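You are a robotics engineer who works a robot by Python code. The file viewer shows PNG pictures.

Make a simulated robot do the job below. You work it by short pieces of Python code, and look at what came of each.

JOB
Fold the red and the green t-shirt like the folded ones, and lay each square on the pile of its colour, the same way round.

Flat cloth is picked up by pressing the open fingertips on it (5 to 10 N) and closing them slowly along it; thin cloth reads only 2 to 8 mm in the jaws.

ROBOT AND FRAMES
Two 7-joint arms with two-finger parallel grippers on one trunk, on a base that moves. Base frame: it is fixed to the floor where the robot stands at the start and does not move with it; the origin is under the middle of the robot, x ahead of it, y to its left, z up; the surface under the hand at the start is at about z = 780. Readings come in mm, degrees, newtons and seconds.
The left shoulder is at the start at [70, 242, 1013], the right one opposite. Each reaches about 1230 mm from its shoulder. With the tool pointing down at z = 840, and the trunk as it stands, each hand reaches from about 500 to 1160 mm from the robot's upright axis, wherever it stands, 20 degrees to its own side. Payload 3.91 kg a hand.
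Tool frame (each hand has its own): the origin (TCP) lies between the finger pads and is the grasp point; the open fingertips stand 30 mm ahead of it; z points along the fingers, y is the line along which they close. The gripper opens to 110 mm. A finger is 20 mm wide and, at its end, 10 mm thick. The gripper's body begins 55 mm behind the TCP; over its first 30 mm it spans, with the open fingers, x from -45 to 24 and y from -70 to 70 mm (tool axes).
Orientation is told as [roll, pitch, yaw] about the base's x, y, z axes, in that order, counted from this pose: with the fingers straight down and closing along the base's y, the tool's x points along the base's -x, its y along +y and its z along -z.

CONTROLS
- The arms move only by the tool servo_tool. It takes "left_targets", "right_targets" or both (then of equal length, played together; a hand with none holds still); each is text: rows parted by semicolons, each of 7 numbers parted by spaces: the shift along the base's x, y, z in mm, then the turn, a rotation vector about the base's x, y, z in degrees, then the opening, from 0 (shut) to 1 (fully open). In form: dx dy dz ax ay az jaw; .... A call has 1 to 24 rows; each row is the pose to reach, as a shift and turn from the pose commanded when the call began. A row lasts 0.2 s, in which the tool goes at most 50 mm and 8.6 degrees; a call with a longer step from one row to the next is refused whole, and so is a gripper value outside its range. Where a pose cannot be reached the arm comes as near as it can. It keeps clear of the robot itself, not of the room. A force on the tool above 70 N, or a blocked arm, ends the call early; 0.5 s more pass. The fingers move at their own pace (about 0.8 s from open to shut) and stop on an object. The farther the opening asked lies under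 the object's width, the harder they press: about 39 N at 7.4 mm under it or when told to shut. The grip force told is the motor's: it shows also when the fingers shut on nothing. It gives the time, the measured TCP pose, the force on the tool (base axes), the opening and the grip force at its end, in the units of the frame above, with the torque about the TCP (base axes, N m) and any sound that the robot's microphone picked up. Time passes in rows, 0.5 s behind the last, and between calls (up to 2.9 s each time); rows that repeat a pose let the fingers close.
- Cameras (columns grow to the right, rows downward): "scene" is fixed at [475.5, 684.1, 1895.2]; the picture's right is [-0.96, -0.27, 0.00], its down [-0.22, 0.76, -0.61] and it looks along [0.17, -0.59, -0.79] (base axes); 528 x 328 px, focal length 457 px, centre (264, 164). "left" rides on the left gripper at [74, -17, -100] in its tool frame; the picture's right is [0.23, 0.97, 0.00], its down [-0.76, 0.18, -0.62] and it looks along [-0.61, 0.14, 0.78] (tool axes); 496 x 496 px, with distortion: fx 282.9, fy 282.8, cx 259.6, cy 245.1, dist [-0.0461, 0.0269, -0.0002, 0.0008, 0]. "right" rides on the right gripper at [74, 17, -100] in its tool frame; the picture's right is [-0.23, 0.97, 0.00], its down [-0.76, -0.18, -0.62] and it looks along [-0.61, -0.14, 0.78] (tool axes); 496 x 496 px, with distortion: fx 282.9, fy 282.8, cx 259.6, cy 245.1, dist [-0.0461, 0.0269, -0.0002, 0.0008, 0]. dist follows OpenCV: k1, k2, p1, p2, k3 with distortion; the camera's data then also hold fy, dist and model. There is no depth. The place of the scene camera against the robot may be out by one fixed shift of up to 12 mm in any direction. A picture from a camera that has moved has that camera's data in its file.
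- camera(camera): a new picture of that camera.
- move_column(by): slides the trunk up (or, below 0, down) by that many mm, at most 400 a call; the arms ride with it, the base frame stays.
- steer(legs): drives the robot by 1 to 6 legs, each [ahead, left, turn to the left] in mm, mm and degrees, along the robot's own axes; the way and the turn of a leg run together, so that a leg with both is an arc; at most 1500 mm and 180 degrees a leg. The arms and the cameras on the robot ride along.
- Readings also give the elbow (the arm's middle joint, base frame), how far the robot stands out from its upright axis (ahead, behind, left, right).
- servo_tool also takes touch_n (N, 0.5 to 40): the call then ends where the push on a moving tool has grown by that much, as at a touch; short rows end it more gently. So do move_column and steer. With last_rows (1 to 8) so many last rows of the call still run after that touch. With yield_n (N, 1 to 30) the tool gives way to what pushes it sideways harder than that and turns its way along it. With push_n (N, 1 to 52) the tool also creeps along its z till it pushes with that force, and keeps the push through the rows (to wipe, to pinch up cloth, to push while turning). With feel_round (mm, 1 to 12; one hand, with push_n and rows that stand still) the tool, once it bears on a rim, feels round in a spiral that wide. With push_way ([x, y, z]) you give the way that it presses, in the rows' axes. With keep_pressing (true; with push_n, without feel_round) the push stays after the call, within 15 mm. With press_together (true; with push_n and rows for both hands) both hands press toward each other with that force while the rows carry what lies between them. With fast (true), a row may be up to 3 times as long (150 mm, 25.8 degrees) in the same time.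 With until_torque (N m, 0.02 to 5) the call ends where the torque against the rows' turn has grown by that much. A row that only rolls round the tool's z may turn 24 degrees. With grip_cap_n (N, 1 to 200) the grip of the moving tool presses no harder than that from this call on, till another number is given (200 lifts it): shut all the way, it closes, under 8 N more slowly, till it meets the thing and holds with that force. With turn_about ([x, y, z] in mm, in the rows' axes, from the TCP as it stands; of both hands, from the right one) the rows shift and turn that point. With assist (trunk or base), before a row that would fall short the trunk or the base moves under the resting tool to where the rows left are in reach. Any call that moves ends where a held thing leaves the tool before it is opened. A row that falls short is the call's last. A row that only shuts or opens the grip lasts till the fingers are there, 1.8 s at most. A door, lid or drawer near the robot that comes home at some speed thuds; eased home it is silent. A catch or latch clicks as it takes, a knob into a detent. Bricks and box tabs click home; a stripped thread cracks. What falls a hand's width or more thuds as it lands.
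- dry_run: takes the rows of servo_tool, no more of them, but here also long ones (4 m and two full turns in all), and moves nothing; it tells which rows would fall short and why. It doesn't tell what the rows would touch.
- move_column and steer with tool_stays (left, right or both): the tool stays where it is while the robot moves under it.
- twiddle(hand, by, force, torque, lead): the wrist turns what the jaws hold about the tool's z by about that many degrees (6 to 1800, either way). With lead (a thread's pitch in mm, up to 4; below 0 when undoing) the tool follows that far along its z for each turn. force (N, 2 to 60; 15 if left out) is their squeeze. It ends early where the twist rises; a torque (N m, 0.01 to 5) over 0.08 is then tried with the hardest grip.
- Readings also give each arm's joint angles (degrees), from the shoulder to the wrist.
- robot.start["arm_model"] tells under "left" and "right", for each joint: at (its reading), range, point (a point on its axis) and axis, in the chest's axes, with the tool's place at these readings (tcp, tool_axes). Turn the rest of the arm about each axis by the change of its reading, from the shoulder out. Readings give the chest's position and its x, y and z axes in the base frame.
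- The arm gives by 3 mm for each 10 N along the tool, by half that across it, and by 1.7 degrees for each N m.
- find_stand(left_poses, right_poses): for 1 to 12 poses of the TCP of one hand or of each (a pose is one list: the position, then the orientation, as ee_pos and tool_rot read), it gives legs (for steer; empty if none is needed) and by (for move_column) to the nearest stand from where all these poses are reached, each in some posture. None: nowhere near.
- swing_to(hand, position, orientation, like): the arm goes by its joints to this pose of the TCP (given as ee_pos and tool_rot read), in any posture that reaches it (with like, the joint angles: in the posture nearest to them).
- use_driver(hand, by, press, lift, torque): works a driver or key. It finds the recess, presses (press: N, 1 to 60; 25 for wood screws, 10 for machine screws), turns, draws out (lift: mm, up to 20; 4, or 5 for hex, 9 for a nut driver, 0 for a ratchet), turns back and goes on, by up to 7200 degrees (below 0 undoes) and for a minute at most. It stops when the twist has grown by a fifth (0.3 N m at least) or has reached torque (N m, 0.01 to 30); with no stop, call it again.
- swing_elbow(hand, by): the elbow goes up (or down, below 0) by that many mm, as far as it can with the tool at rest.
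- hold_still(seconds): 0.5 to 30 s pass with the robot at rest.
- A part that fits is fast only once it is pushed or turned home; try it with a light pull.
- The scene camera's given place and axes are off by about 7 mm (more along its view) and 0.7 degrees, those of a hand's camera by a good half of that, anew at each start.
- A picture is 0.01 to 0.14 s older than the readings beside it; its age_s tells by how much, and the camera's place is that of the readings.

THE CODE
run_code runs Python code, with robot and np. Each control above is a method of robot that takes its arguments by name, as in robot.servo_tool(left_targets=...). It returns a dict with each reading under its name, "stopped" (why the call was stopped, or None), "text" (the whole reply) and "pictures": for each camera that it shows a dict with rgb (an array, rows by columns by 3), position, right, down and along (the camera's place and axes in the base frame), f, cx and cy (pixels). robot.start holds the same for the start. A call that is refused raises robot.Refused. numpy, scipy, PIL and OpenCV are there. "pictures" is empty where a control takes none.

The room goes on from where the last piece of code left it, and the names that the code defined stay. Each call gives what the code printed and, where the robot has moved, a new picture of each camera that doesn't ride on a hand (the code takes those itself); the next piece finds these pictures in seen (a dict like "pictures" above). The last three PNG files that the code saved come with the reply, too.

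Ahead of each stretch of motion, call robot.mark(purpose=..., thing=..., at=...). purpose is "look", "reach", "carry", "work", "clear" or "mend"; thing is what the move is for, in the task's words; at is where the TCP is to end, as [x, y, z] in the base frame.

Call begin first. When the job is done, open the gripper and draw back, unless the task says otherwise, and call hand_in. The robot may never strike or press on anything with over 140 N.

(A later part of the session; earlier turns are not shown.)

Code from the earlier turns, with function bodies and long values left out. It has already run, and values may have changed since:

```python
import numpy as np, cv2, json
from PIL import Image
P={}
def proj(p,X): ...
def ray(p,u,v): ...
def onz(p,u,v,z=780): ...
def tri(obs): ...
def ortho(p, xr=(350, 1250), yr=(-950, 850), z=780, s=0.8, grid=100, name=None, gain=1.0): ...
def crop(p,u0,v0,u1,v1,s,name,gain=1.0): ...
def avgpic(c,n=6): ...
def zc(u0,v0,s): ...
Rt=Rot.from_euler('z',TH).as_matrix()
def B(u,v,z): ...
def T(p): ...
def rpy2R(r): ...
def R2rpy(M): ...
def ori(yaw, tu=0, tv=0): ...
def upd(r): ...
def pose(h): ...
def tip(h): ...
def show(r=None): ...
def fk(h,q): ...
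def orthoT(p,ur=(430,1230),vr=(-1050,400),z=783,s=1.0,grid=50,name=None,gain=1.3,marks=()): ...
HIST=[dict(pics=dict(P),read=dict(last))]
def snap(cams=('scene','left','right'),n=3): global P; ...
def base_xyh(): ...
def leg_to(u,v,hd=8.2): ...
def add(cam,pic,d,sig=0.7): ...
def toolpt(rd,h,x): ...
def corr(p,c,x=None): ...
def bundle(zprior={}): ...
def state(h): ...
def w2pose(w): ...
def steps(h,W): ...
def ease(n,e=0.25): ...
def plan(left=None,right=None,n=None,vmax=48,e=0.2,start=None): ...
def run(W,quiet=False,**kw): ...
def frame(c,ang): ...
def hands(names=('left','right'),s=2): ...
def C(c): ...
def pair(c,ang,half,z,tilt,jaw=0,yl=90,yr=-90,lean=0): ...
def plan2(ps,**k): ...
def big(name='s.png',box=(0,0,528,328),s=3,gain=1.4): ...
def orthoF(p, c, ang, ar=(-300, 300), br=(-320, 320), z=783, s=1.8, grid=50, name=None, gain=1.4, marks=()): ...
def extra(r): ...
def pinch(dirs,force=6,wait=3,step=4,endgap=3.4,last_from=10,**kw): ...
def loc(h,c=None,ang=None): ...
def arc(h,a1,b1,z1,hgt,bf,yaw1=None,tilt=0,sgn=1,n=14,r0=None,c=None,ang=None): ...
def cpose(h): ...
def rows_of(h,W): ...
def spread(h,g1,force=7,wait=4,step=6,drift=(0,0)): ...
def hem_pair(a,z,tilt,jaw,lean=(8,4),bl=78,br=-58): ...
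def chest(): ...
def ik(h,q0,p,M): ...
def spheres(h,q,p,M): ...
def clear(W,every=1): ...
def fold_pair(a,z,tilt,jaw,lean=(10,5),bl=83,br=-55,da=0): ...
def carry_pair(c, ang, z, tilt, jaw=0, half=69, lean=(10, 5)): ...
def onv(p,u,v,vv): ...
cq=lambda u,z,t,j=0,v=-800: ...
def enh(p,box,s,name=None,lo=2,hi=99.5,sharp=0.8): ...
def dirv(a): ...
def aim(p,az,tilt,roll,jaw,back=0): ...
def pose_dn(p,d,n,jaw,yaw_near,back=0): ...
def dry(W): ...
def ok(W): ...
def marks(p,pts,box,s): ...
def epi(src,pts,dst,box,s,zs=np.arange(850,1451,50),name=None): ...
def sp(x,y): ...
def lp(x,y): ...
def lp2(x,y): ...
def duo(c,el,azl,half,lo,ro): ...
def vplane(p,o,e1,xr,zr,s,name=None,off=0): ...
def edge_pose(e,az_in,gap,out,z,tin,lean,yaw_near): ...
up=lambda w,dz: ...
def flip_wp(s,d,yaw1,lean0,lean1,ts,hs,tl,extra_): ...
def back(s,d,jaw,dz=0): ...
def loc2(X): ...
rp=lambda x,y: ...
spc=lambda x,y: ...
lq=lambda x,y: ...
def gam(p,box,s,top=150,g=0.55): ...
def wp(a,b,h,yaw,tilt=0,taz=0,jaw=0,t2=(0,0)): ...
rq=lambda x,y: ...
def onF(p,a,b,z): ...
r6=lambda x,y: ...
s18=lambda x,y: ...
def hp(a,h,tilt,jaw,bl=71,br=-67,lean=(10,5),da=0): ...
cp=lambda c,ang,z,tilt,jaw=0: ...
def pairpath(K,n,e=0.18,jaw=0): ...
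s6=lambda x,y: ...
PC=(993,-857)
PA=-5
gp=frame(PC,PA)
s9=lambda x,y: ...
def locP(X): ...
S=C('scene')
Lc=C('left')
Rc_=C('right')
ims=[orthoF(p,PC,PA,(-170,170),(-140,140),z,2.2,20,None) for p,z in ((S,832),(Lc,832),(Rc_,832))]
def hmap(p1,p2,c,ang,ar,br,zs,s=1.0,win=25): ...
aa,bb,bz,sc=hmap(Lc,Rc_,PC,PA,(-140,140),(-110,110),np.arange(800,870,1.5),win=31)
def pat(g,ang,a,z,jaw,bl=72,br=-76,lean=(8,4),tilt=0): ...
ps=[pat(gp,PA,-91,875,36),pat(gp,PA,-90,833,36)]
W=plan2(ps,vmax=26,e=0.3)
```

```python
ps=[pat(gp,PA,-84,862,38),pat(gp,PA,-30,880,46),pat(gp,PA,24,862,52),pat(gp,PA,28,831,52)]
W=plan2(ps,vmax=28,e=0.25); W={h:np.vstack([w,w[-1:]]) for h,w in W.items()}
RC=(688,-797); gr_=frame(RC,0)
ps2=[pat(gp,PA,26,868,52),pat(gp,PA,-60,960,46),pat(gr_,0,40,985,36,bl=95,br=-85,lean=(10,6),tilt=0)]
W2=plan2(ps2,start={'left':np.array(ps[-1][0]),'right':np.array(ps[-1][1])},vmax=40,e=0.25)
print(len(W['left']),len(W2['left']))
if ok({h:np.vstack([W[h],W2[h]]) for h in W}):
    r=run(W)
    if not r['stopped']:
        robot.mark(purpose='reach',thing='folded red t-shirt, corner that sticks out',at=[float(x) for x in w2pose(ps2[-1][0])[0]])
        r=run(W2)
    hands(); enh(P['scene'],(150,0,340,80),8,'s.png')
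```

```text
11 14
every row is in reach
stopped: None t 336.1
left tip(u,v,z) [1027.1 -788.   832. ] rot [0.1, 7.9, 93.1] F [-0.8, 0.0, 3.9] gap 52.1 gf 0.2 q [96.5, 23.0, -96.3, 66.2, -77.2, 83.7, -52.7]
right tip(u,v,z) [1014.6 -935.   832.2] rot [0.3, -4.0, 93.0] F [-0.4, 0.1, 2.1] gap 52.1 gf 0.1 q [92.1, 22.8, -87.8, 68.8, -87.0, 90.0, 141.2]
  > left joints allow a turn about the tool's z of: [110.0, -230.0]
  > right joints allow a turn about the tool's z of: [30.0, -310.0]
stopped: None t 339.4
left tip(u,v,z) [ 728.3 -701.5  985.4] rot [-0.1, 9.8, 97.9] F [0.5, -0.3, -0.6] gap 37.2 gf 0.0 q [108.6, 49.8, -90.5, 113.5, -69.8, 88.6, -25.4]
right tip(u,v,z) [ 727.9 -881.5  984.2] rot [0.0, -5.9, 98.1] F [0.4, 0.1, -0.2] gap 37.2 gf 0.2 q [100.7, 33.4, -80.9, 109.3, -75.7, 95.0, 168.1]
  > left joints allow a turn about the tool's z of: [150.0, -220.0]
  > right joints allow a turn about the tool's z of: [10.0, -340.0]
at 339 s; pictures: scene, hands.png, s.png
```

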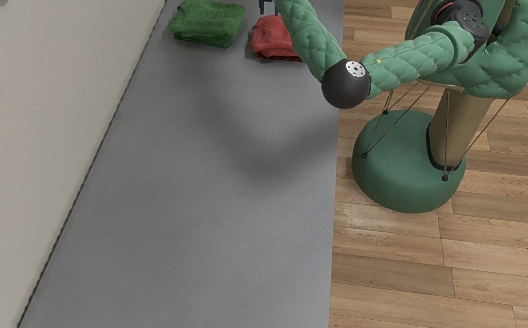

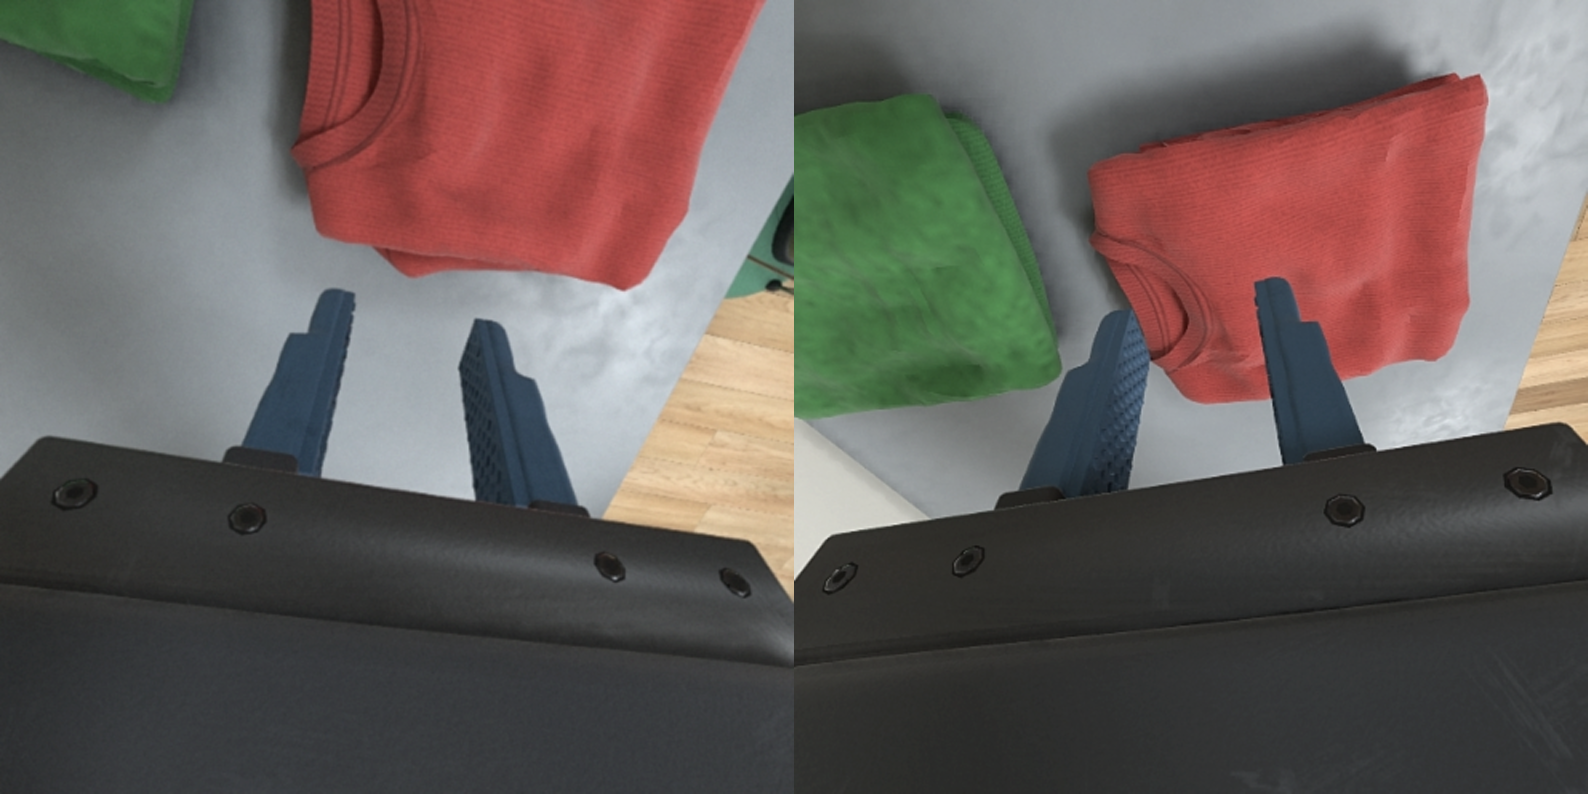

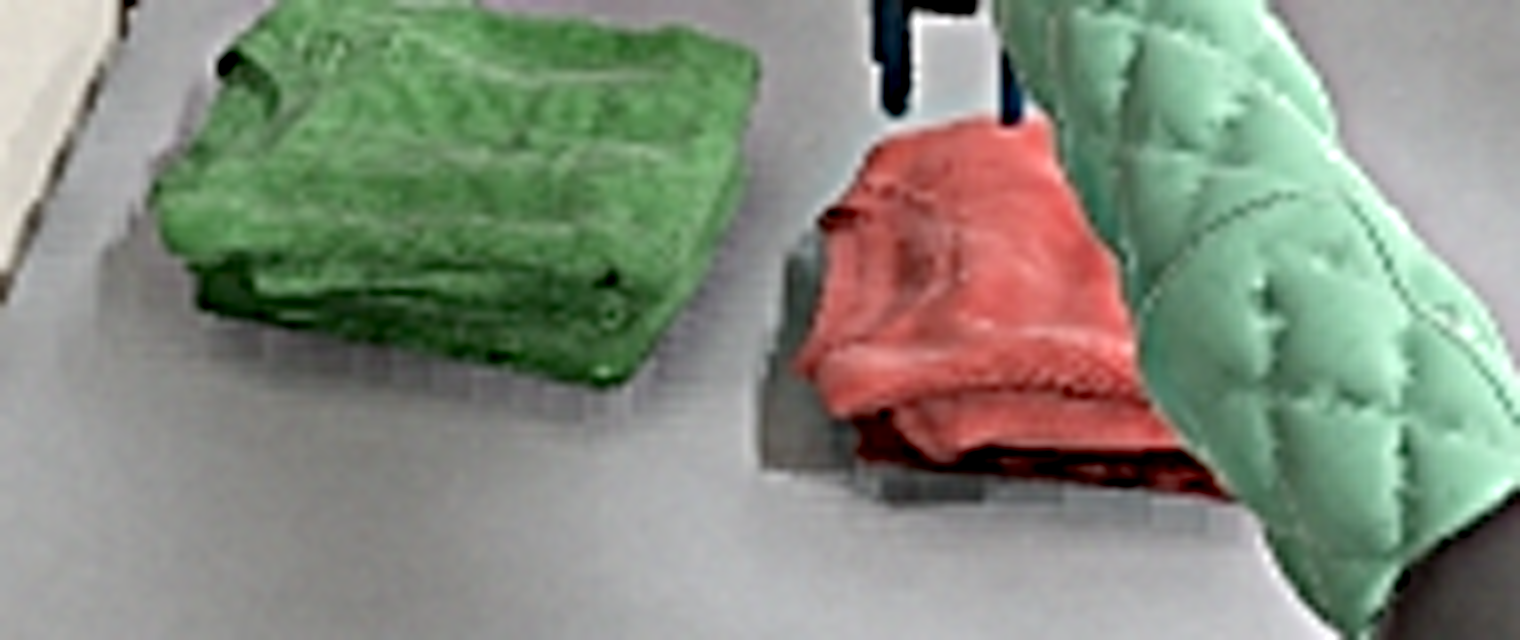

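```python
snap(n=8);S=C('scene');Lc=C('left');Rc_=C('right')
s8=lambda x,y:(150+x/8-.44,y/8-.44); lq=lambda x,y:(x/1.6,y/1.6)
for nme,o in [('hem corner',[(S,*s8(945,460)),(Lc,*lq(411,277))]),('left shoulder',[(S,*s8(838,415)),(Lc,*lq(318,234))]),('left collar tip',[(S,*s8(797,372)),(Lc,*lq(292,152))]),('right collar tip',[(S,*s8(822,220)),(Rc_,*rq(1091,240))]),('fold left',[(Rc_,*rq(1445,358)),(Lc,*lq(630,290))]),('neck',[(Rc_,*rq(1187,322)),(Lc,*lq(381,50))])]:
    X,e=tri(o); print(nme,T(X).round(1),np.round(e,1))
ims=[orthoT(p,ur=(540,850),vr=(-930,-650),z=z,s=2.2,grid=20,gain=1.2) for p,z in ((S,830),(Lc,830),(Rc_,830))]
Image.fromarray(np.hstack(ims)).save('a.png')
```

```text
hem corner [ 725.1 -676.9  818.2] [5.3 5.3]
left shoulder [ 782.6 -693.8  823.7] [1.3 1.3]
left collar tip [ 806.9 -736.3  811.6] [0. 0.]
right collar tip [ 809.6 -845.   814.9] [1.9 1.9]
fold left [ 576.8 -704.6  841.2] [3.6 3.6]
neck [ 757.9 -791.6  853.3] [2.7 2.7]
at 339 s; pictures: a.png
```

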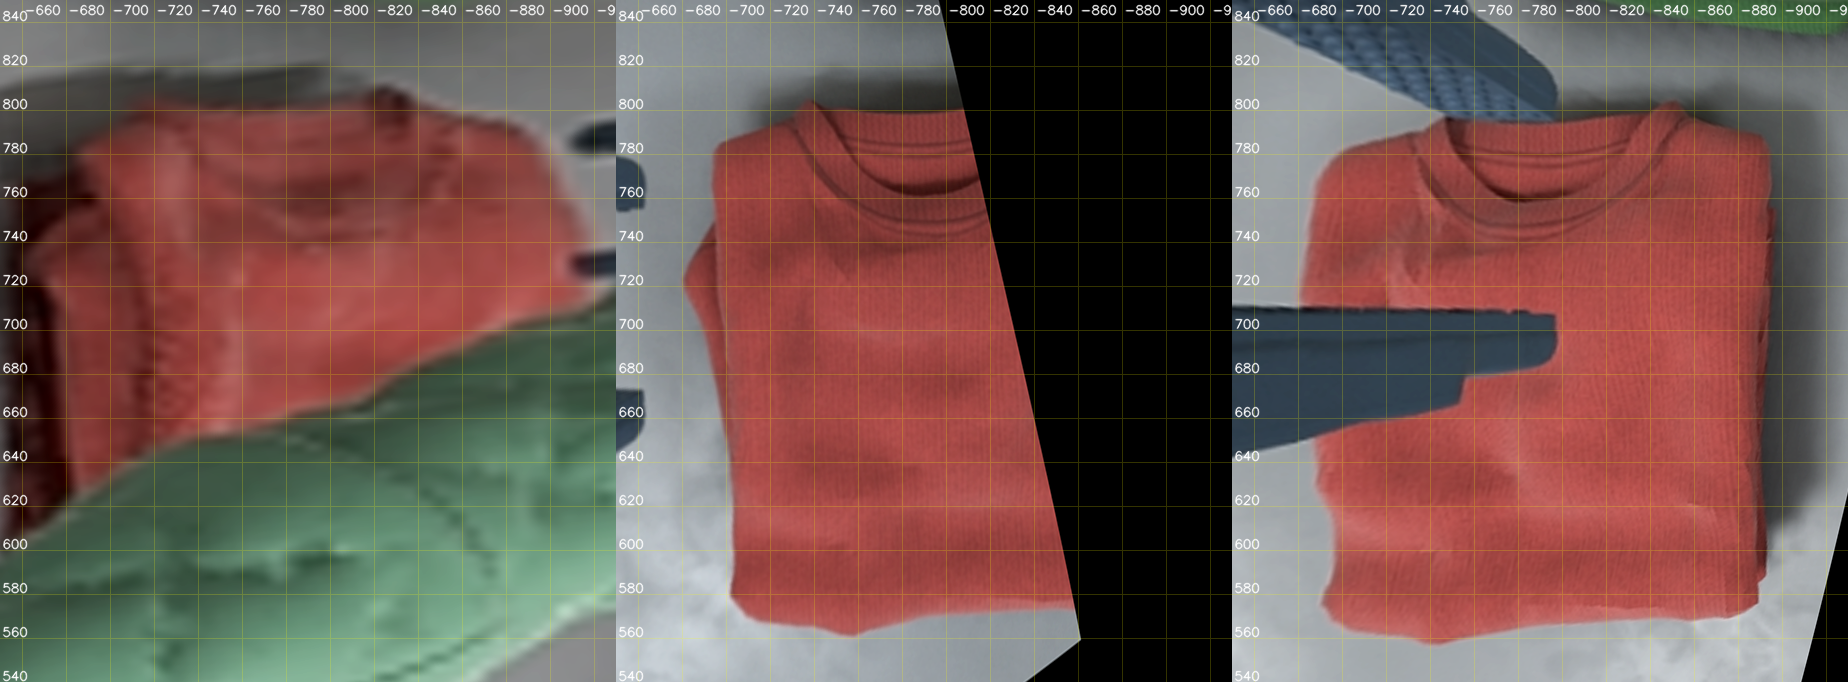

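```python
Lw=[[724,-660,900,90,0,-10,16],[718,-655,830,90,0,-10,14],[716,-657,812,90,0,-10,14]]
Rw=[[720,-870,915,-270,0,5,42],[714,-866,858,-270,0,4,44],[714,-866,831,-270,0,4,44]]
W=plan(left=Lw,right=Rw,vmax=28,e=0.3); W={h:np.vstack([w,w[-1:]]) for h,w in W.items()}; print(len(W['left']),clear(W,2))
if ok(W):
    robot.mark(purpose='work',thing='folded red t-shirt: tuck the corner in and pat it flat',at=[float(x) for x in w2pose([716,-688,812,90,0,-10,14])[0]])
    r=run(W); hands(); enh(P['scene'],(150,0,340,80),8,'s.png')
```

```text
11 [(57, 45, 44), (73, 45, 44), (81, 45, 44), (81, 45, 44), (79, 45, 44), (78, 45, 44)]
every row is in reach
stopped: None t 342.2
left tip(u,v,z) [ 715.5 -656.7  812.1] rot [0.3, 10.4, 98.4] F [0.1, 0.2, -0.6] gap 15.2 gf 0.1 q [98.2, 56.4, -97.1, 119.3, -81.6, 78.3, -27.9]
right tip(u,v,z) [ 714.  -865.8  832.5] rot [0.0, -4.3, 98.6] F [0.0, -0.5, 4.9] gap 43.1 gf 0.1 q [92.6, 32.9, -87.8, 113.8, -86.3, 88.0, 170.6]
  > left joints allow a turn about the tool's z of: [140.0, -200.0]
  > right joints allow a turn about the tool's z of: [0.0, -340.0]
at 342 s; pictures: scene, hands.png, s.png
```

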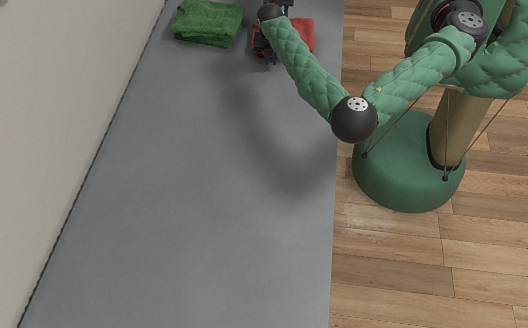

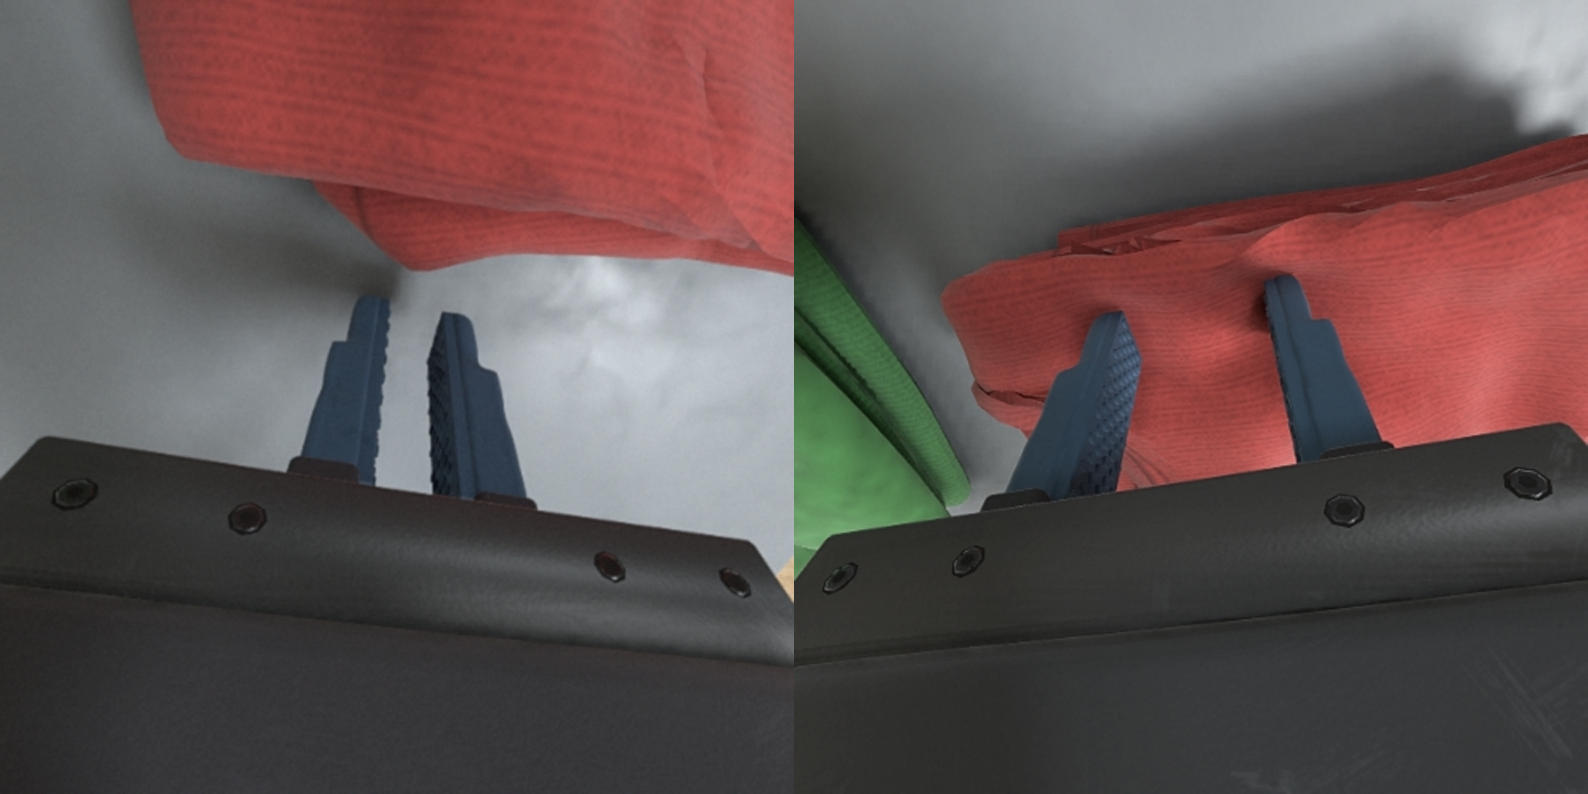

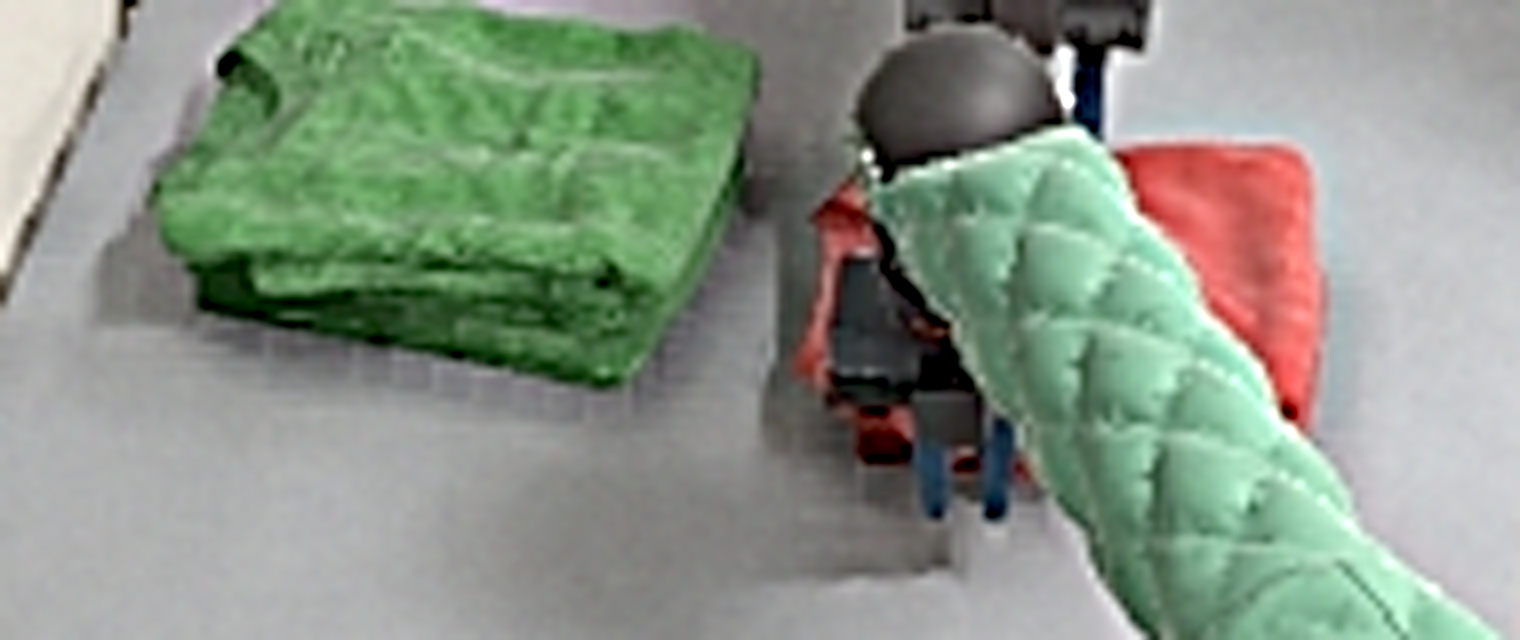

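```python
L2=C('left'); X,e=tri([(Lc,*lq(411,277)),(L2,*lq(414,270))]); print(T(X).round(1),e)
zc_=T(X)[2]; zt=float(np.clip(zc_-9,800,812)); print(zt)
Lw=[[717,-668,zt,90,0,-9,15],[718,-690,zt+1,90,0,-8,15]]
W=plan(left=Lw,vmax=8,e=0.25)
W2=plan(left=[[718,-680,zt+8,90,0,-8,15],[718,-676,850,90,0,-8,24],[716,-690,885,90,0,-8,40]],start={'left':np.array(Lw[-1])},vmax=22,e=0.25)
Wa={'left':np.vstack([W['left'],W2['left']])}; print(len(W['left']),len(W2['left']),clear(Wa,2))
if ok(Wa):
    r=run(Wa); hands(); enh(P['scene'],(150,0,340,80),8,'s.png')
```

```text
[ 719.5 -675.8  810.2] [np.float64(0.19783516084549788), np.float64(0.19783516084528935)]
801.219018960969
7 6 [(77, 45, 44), (67, 45, 44), (53, 45, 44), (43, 45, 44), (53, 45, 44), (61, 45, 44), (61, 45, 44)]
every row is in reach
stopped: None t 345.8
left tip(u,v,z) [ 716.2 -691.3  885.8] rot [-0.3, 8.1, 98.3] F [0.4, 0.6, -0.8] gap 40.3 gf 0.1 q [103.9, 52.0, -95.3, 118.4, -77.3, 83.2, -24.0]
right tip(u,v,z) [ 714.1 -866.   832.5] rot [0.0, -4.3, 98.6] F [0.0, -0.4, 5.1] gap 43.1 gf 0.1 q [92.6, 32.9, -87.8, 113.8, -86.3, 88.0, 170.6]
  > left joints allow a turn about the tool's z of: [150.0, -200.0]
at 347 s; pictures: scene, hands.png, s.png
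```

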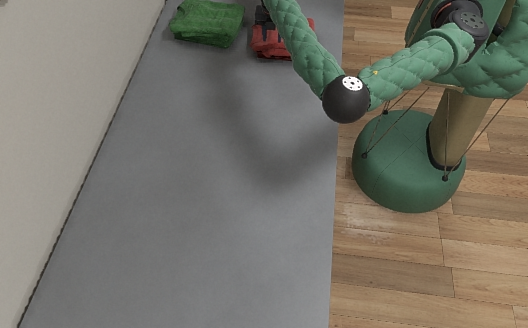

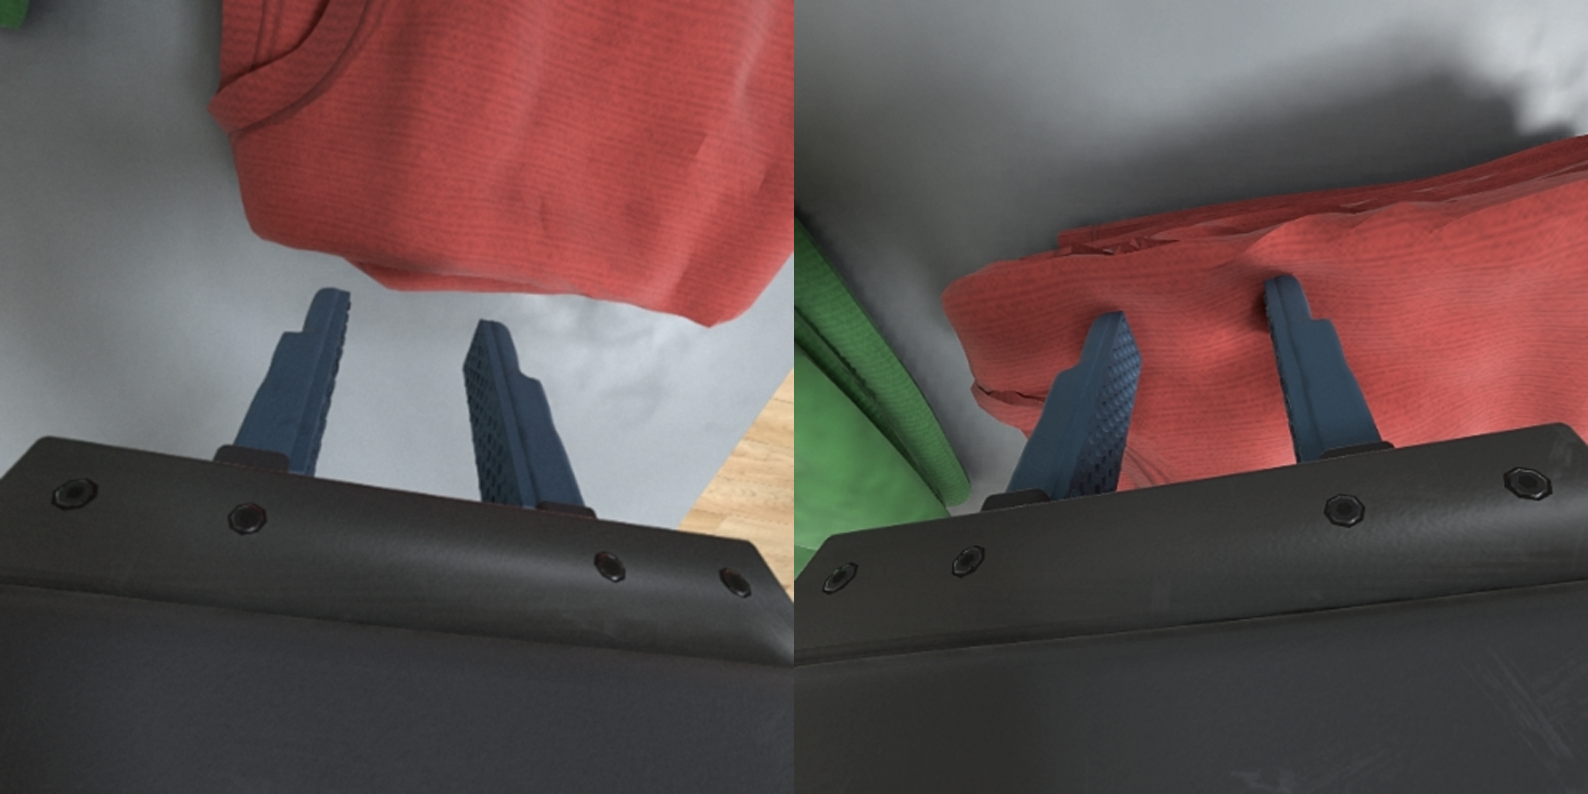

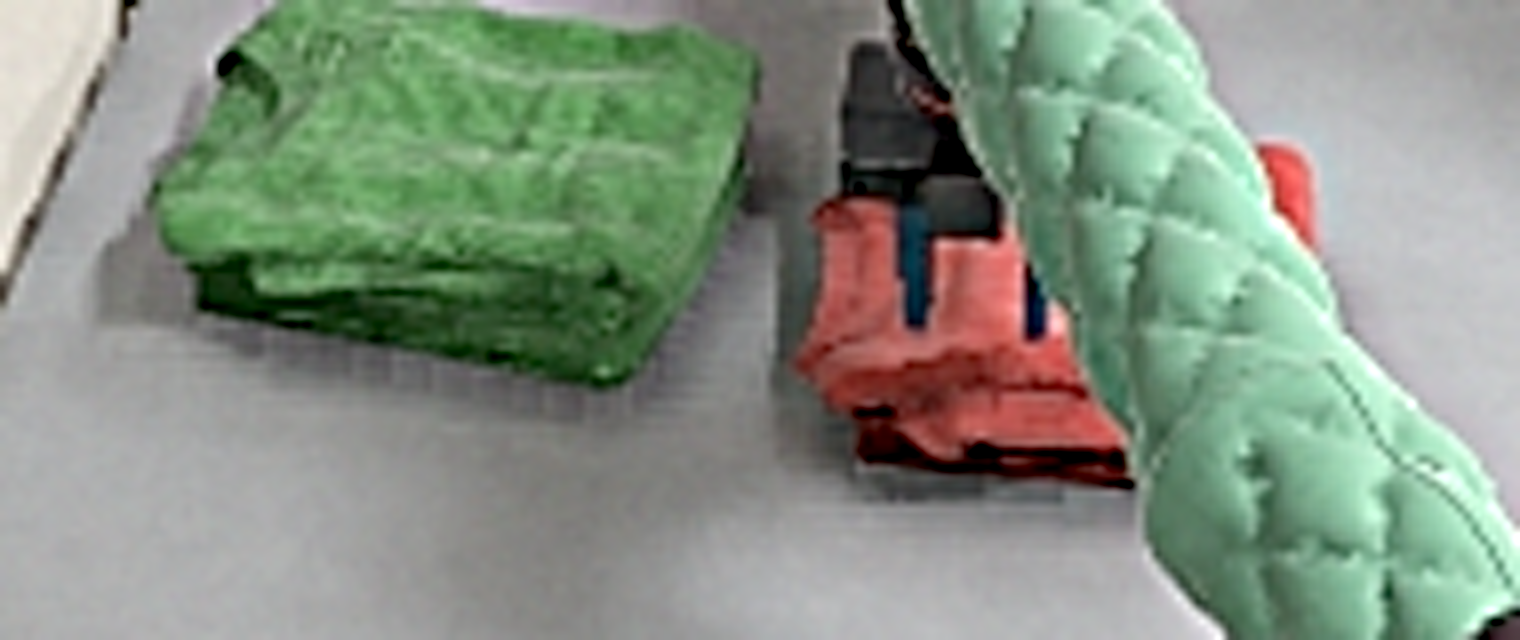

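```python
snap(n=6);S=C('scene');L3=C('left')
for nme,o in [('hem corner',[(S,*s8(945,458)),(L3,*lq(392,290))]),('left shoulder',[(Lc,*lq(318,234)),(L3,*lq(258,237))]),('neck band bottom',[(Lc,*lq(330,160)),(L3,*lq(232,135))])]:
    X,e=tri(o); print(nme,T(X).round(1),np.round(e,1))
ims=[orthoT(p,ur=(540,850),vr=(-830,-650),z=z,s=2.5,grid=20,gain=1.2) for p,z in ((Lc,810),(L3,810),(L3,840))]
Image.fromarray(np.hstack(ims)).save('a.png')
```

```text
hem corner [ 726.9 -680.7  815.7] [4. 4.]
left shoulder [ 784.6 -692.9  818.9] [0.1 0.1]
neck band bottom [ 772.6 -738.7  895.5] [2.5 2.5]
at 351 s; pictures: a.png
```

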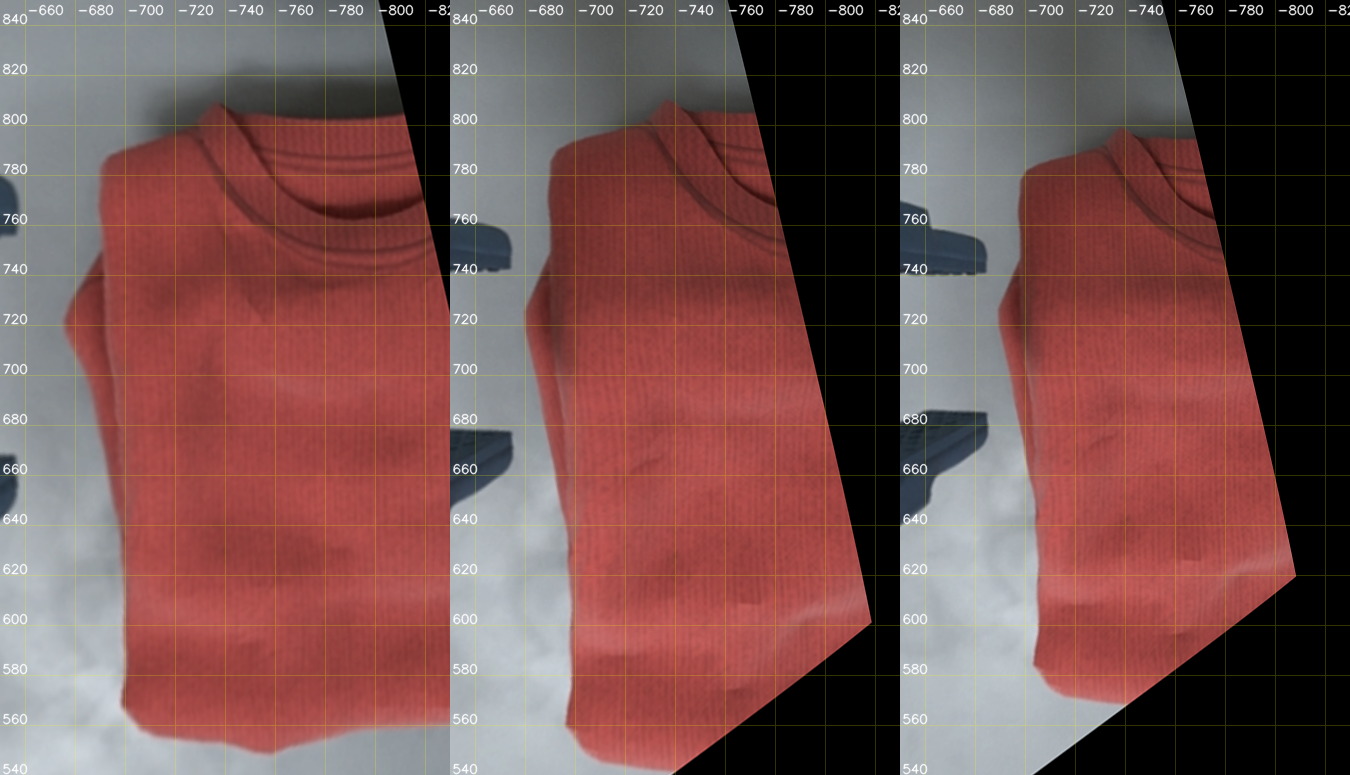

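```python
R3=C('right')
print('scene, pile left foot',[T(onz(S,*s8(*q),781)).round() for q in [(862,462),(1000,478),(1125,486)]])
print('right cam, pile right edge',[T(onz(R3,*rq(*q),790)).round() for q in [(1060,235),(1300,192),(1585,137)]],[T(onz(R3,*rq(*q),805)).round() for q in [(1060,235),(1300,192),(1585,137)]])
print('right cam, packet right edge',[T(onz(R3,*rq(*q),835)).round() for q in [(945,285),(1100,257),(1290,222),(1585,175)]])
S0=corr(HIST[0]['pics']['scene'],'scene')
Image.fromarray(np.vstack([np.hstack([enh(S0,(240,0,330,75),8),enh(corr(HIST[-20]['pics']['scene'],'scene'),(240,0,330,75),8)]),np.hstack([enh(S0,(160,0,250,75),8),enh(S,(160,0,250,75),8)])])).save('a.png')
```

```text
scene, pile left foot [array([ 774., -714.,  781.]), array([ 709., -711.,  781.]), array([ 651., -713.,  781.])]
right cam, pile right edge [array([ 760., -887.,  790.]), array([ 672., -883.,  790.]), array([ 578., -880.,  790.])] [array([ 754., -893.,  805.]), array([ 674., -889.,  805.]), array([ 589., -886.,  805.])]
right cam, packet right edge [array([ 780., -897.,  835.]), array([ 734., -895.,  835.]), array([ 681., -893.,  835.]), array([ 607., -889.,  835.])]
at 351 s; pictures: a.png
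```

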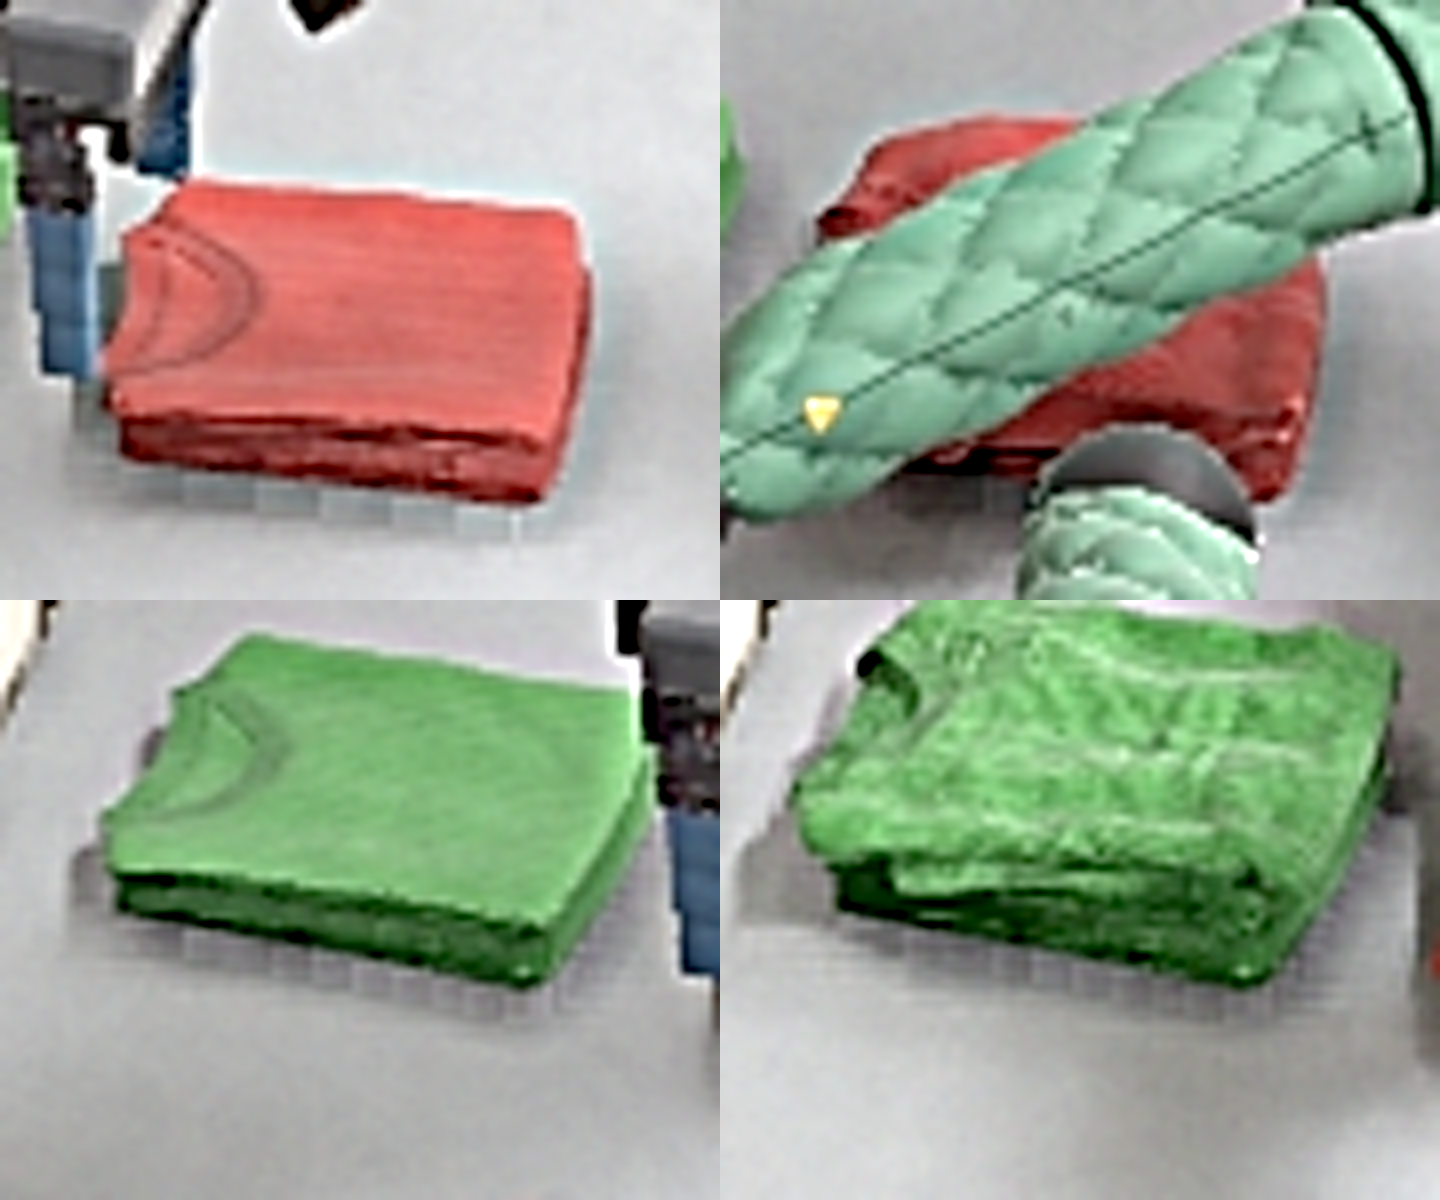

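```python
La=[[718,-668,855,90,0,-10,26],[719,-662,815,90,0,-14,19],[719,-664,803,90,0,-16,18]]
Lb=[[719,-677,806,90,0,-16,18],[719,-689,819,90,0,-16,18],[719,-698,826,90,0,-15,18],[719,-711,828,90,0,-14,18]]
Lc_=[[719,-704,836,90,0,-13,18],[718,-692,868,90,0,-12,28],[716,-700,892,90,0,-12,40]]
W1=plan(left=La,vmax=24,e=0.2); W2=plan(left=Lb,start={'left':np.array(La[-1])},vmax=8,e=0.2); W3=plan(left=Lc_,start={'left':np.array(Lb[-1])},vmax=20,e=0.25)
Wa={'left':np.vstack([W1['left'],W2['left'],W2['left'][-1:],W3['left']])}; print(len(Wa['left']),clear(Wa,2))
if ok(Wa):
    robot.mark(purpose='mend',thing='folded red t-shirt: tuck the corner in',at=[float(x) for x in w2pose(Lb[-1])[0]])
    r=run(Wa); hands(); enh(P['scene'],(150,0,340,80),8,'s.png')
    L4=C('left'); Image.fromarray(np.hstack([orthoT(p,ur=(540,850),vr=(-830,-650),z=z,s=2.5,grid=20,gain=1.2) for p,z in ((L3,815),(L4,815))])).save('a.png')
```

```text
20 [(66, 45, 44), (77, 45, 44), (88, 45, 44), (78, 45, 44), (67, 45, 44), (56, 45, 44), (41, 45, 44), (37, 45, 44), (52, 45, 44), (67, 45, 44)]
every row is in reach
stopped: None t 357.4
left tip(u,v,z) [ 715.7 -699.4  891.8] rot [0.2, 12.0, 98.1] F [0.1, 0.1, -0.8] gap 40.3 gf 0.0 q [102.7, 52.6, -93.3, 118.1, -75.4, 81.3, -24.9]
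right tip(u,v,z) [ 714.1 -865.9  832.5] rot [0.1, -4.4, 98.6] F [0.2, 0.0, 4.9] gap 43.1 gf 0.1 q [92.7, 32.9, -87.7, 113.8, -86.2, 88.1, 170.6]
  > left joints allow a turn about the tool's z of: [140.0, -200.0]
at 358 s; pictures: scene, hands.png, s.png, a.png
```

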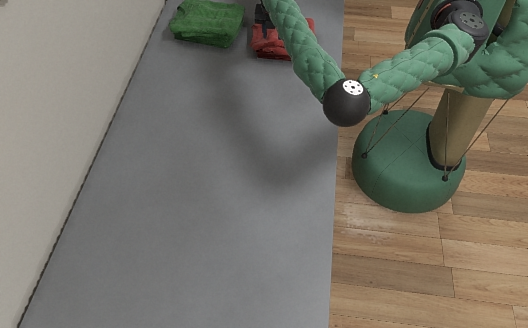

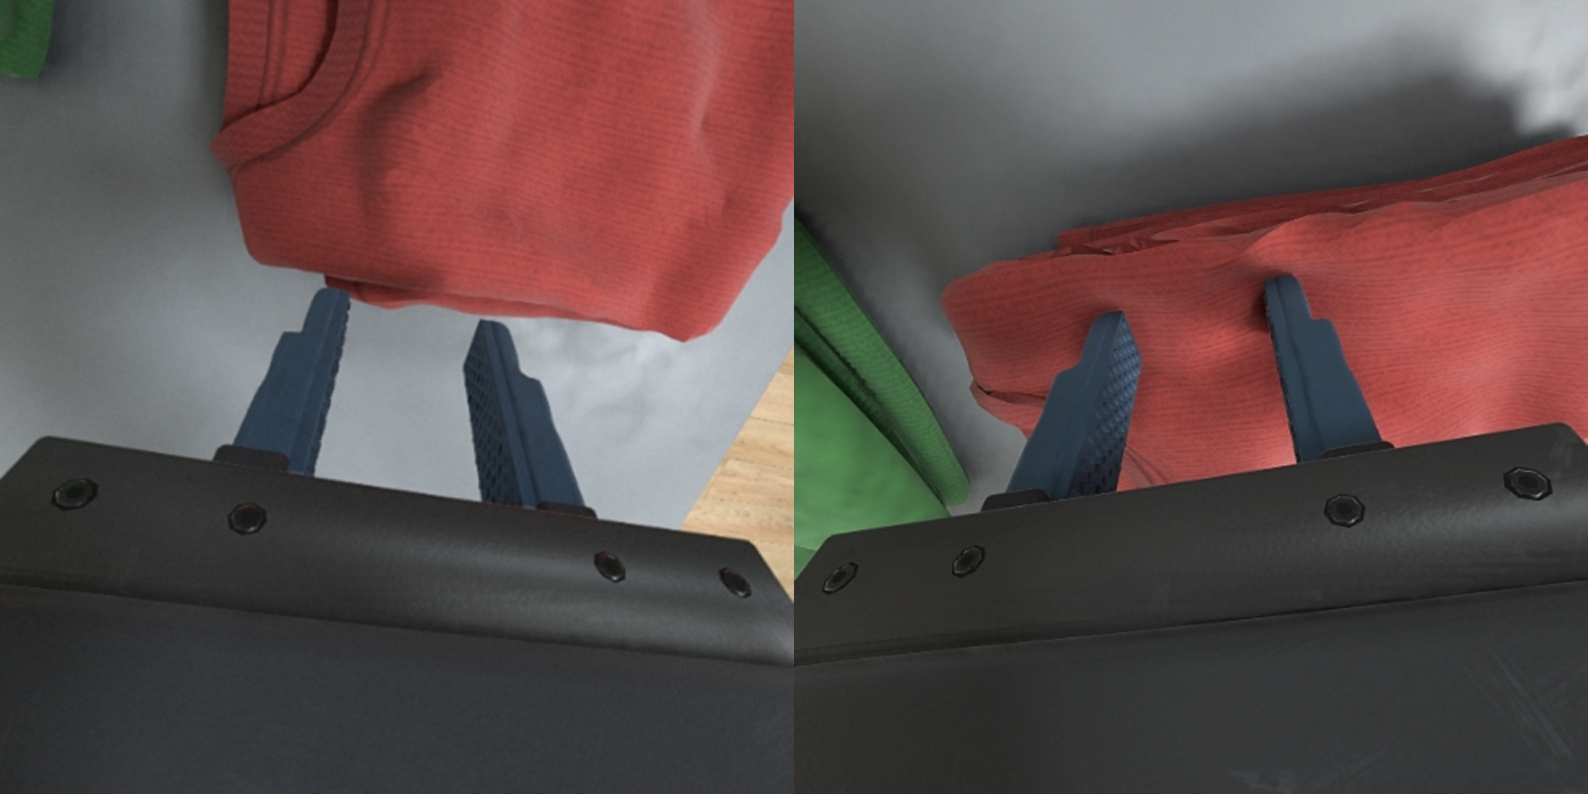

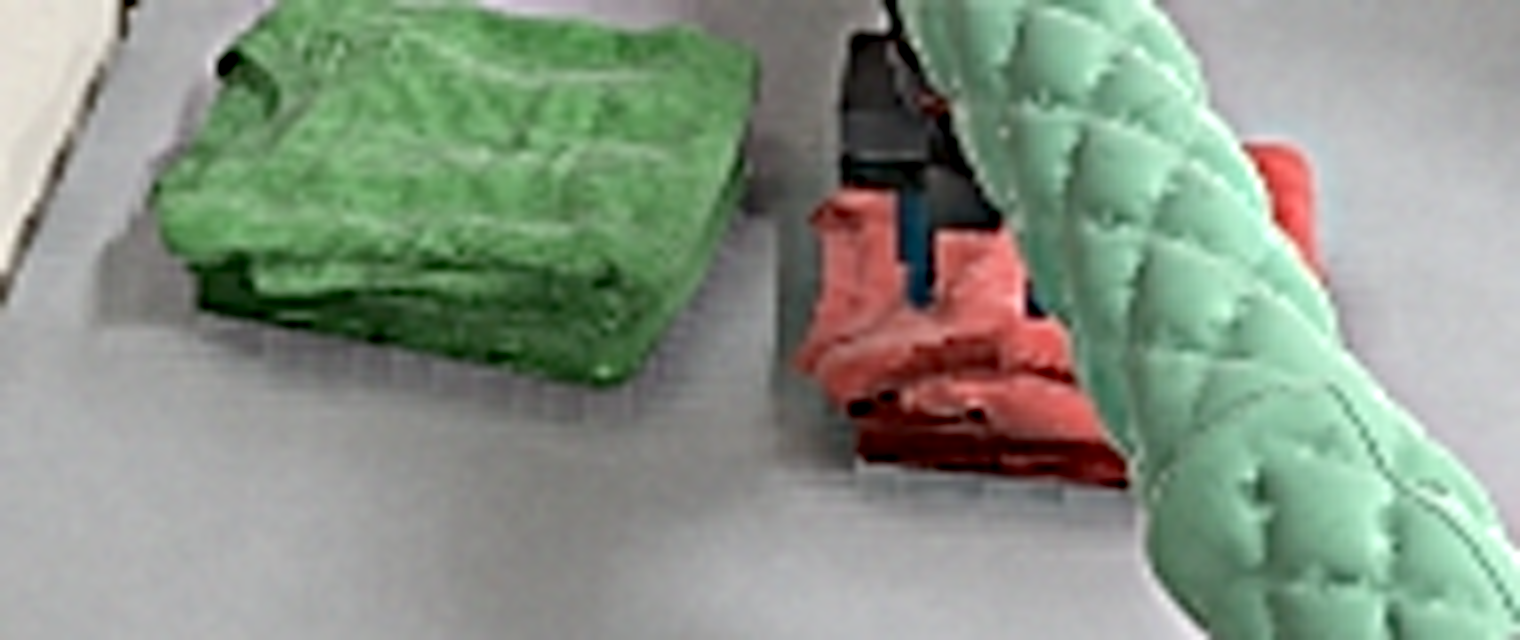

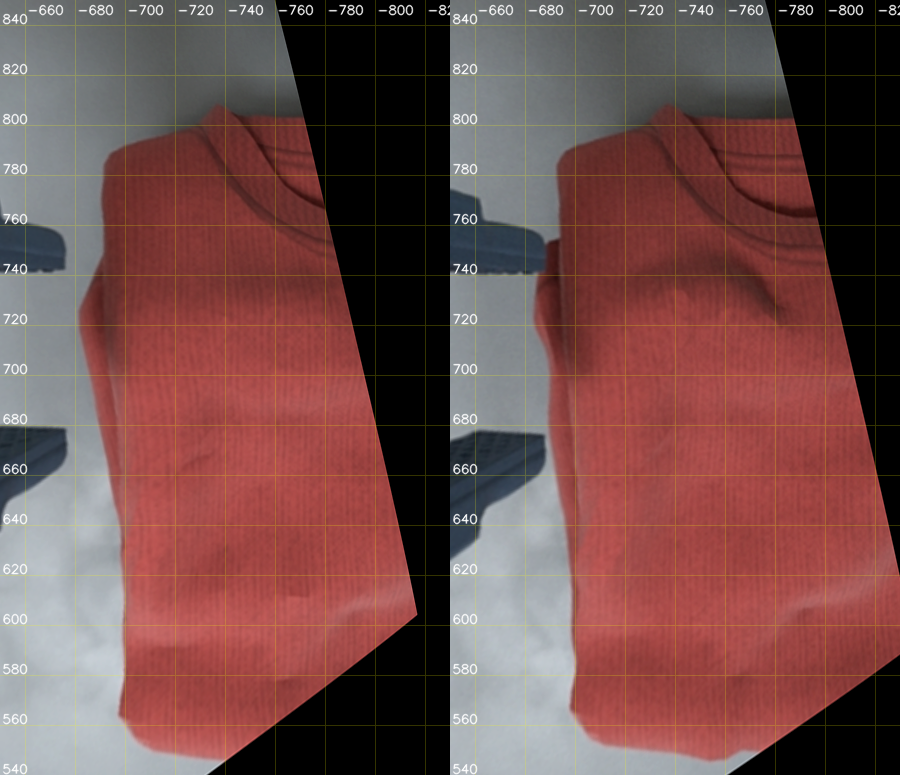

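```python
Lw=[[713,-722,892,90,0,-12,36],[712,-740,872,90,0,-10,34],[712,-741,833,90,0,-8,34]]
Rw=[[714,-872,872,-270,0,4,44],[705,-915,935,-268,0,5,44],[690,-950,975,-266,0,6,44]]
W=plan(left=Lw,right=Rw,vmax=28,e=0.3); W={h:np.vstack([w,w[-1:]]) for h,w in W.items()}; print(len(W['left']),clear(W,1))
if ok(W):
    robot.mark(purpose='work',thing='folded red t-shirt: pat it flat',at=[float(x) for x in w2pose(Lw[-1])[0]])
    r=run(W); hands(); enh(P['scene'],(150,0,340,80),8,'s.png')
```

```text
10 [(59, 45, 44), (42, 45, 44), (28, 45, 44), (28, 45, 44), (42, 45, 44), (66, 45, 28), (90, 45, 24), (111, 45, 48), (117, 45, 48), (117, 45, 48)]
every row is in reach
stopped: None t 363.5
left tip(u,v,z) [ 712.2 -741.3  834.2] rot [-0.1, 7.7, 98.4] F [-0.2, 0.3, 1.7] gap 32.9 gf 0.0 q [101.1, 47.1, -97.7, 118.9, -81.3, 79.2, -19.0]
right tip(u,v,z) [ 689.9 -950.5  975.4] rot [-0.5, -6.0, 101.9] F [0.3, 0.3, 0.3] gap 43.1 gf 0.1 q [100.5, 41.8, -80.4, 117.0, -74.5, 95.1, 163.6]
  > left joints allow a turn about the tool's z of: [150.0, -190.0]
  > right joints allow a turn about the tool's z of: [10.0, -330.0]
at 363 s; pictures: scene, hands.png, s.png
```

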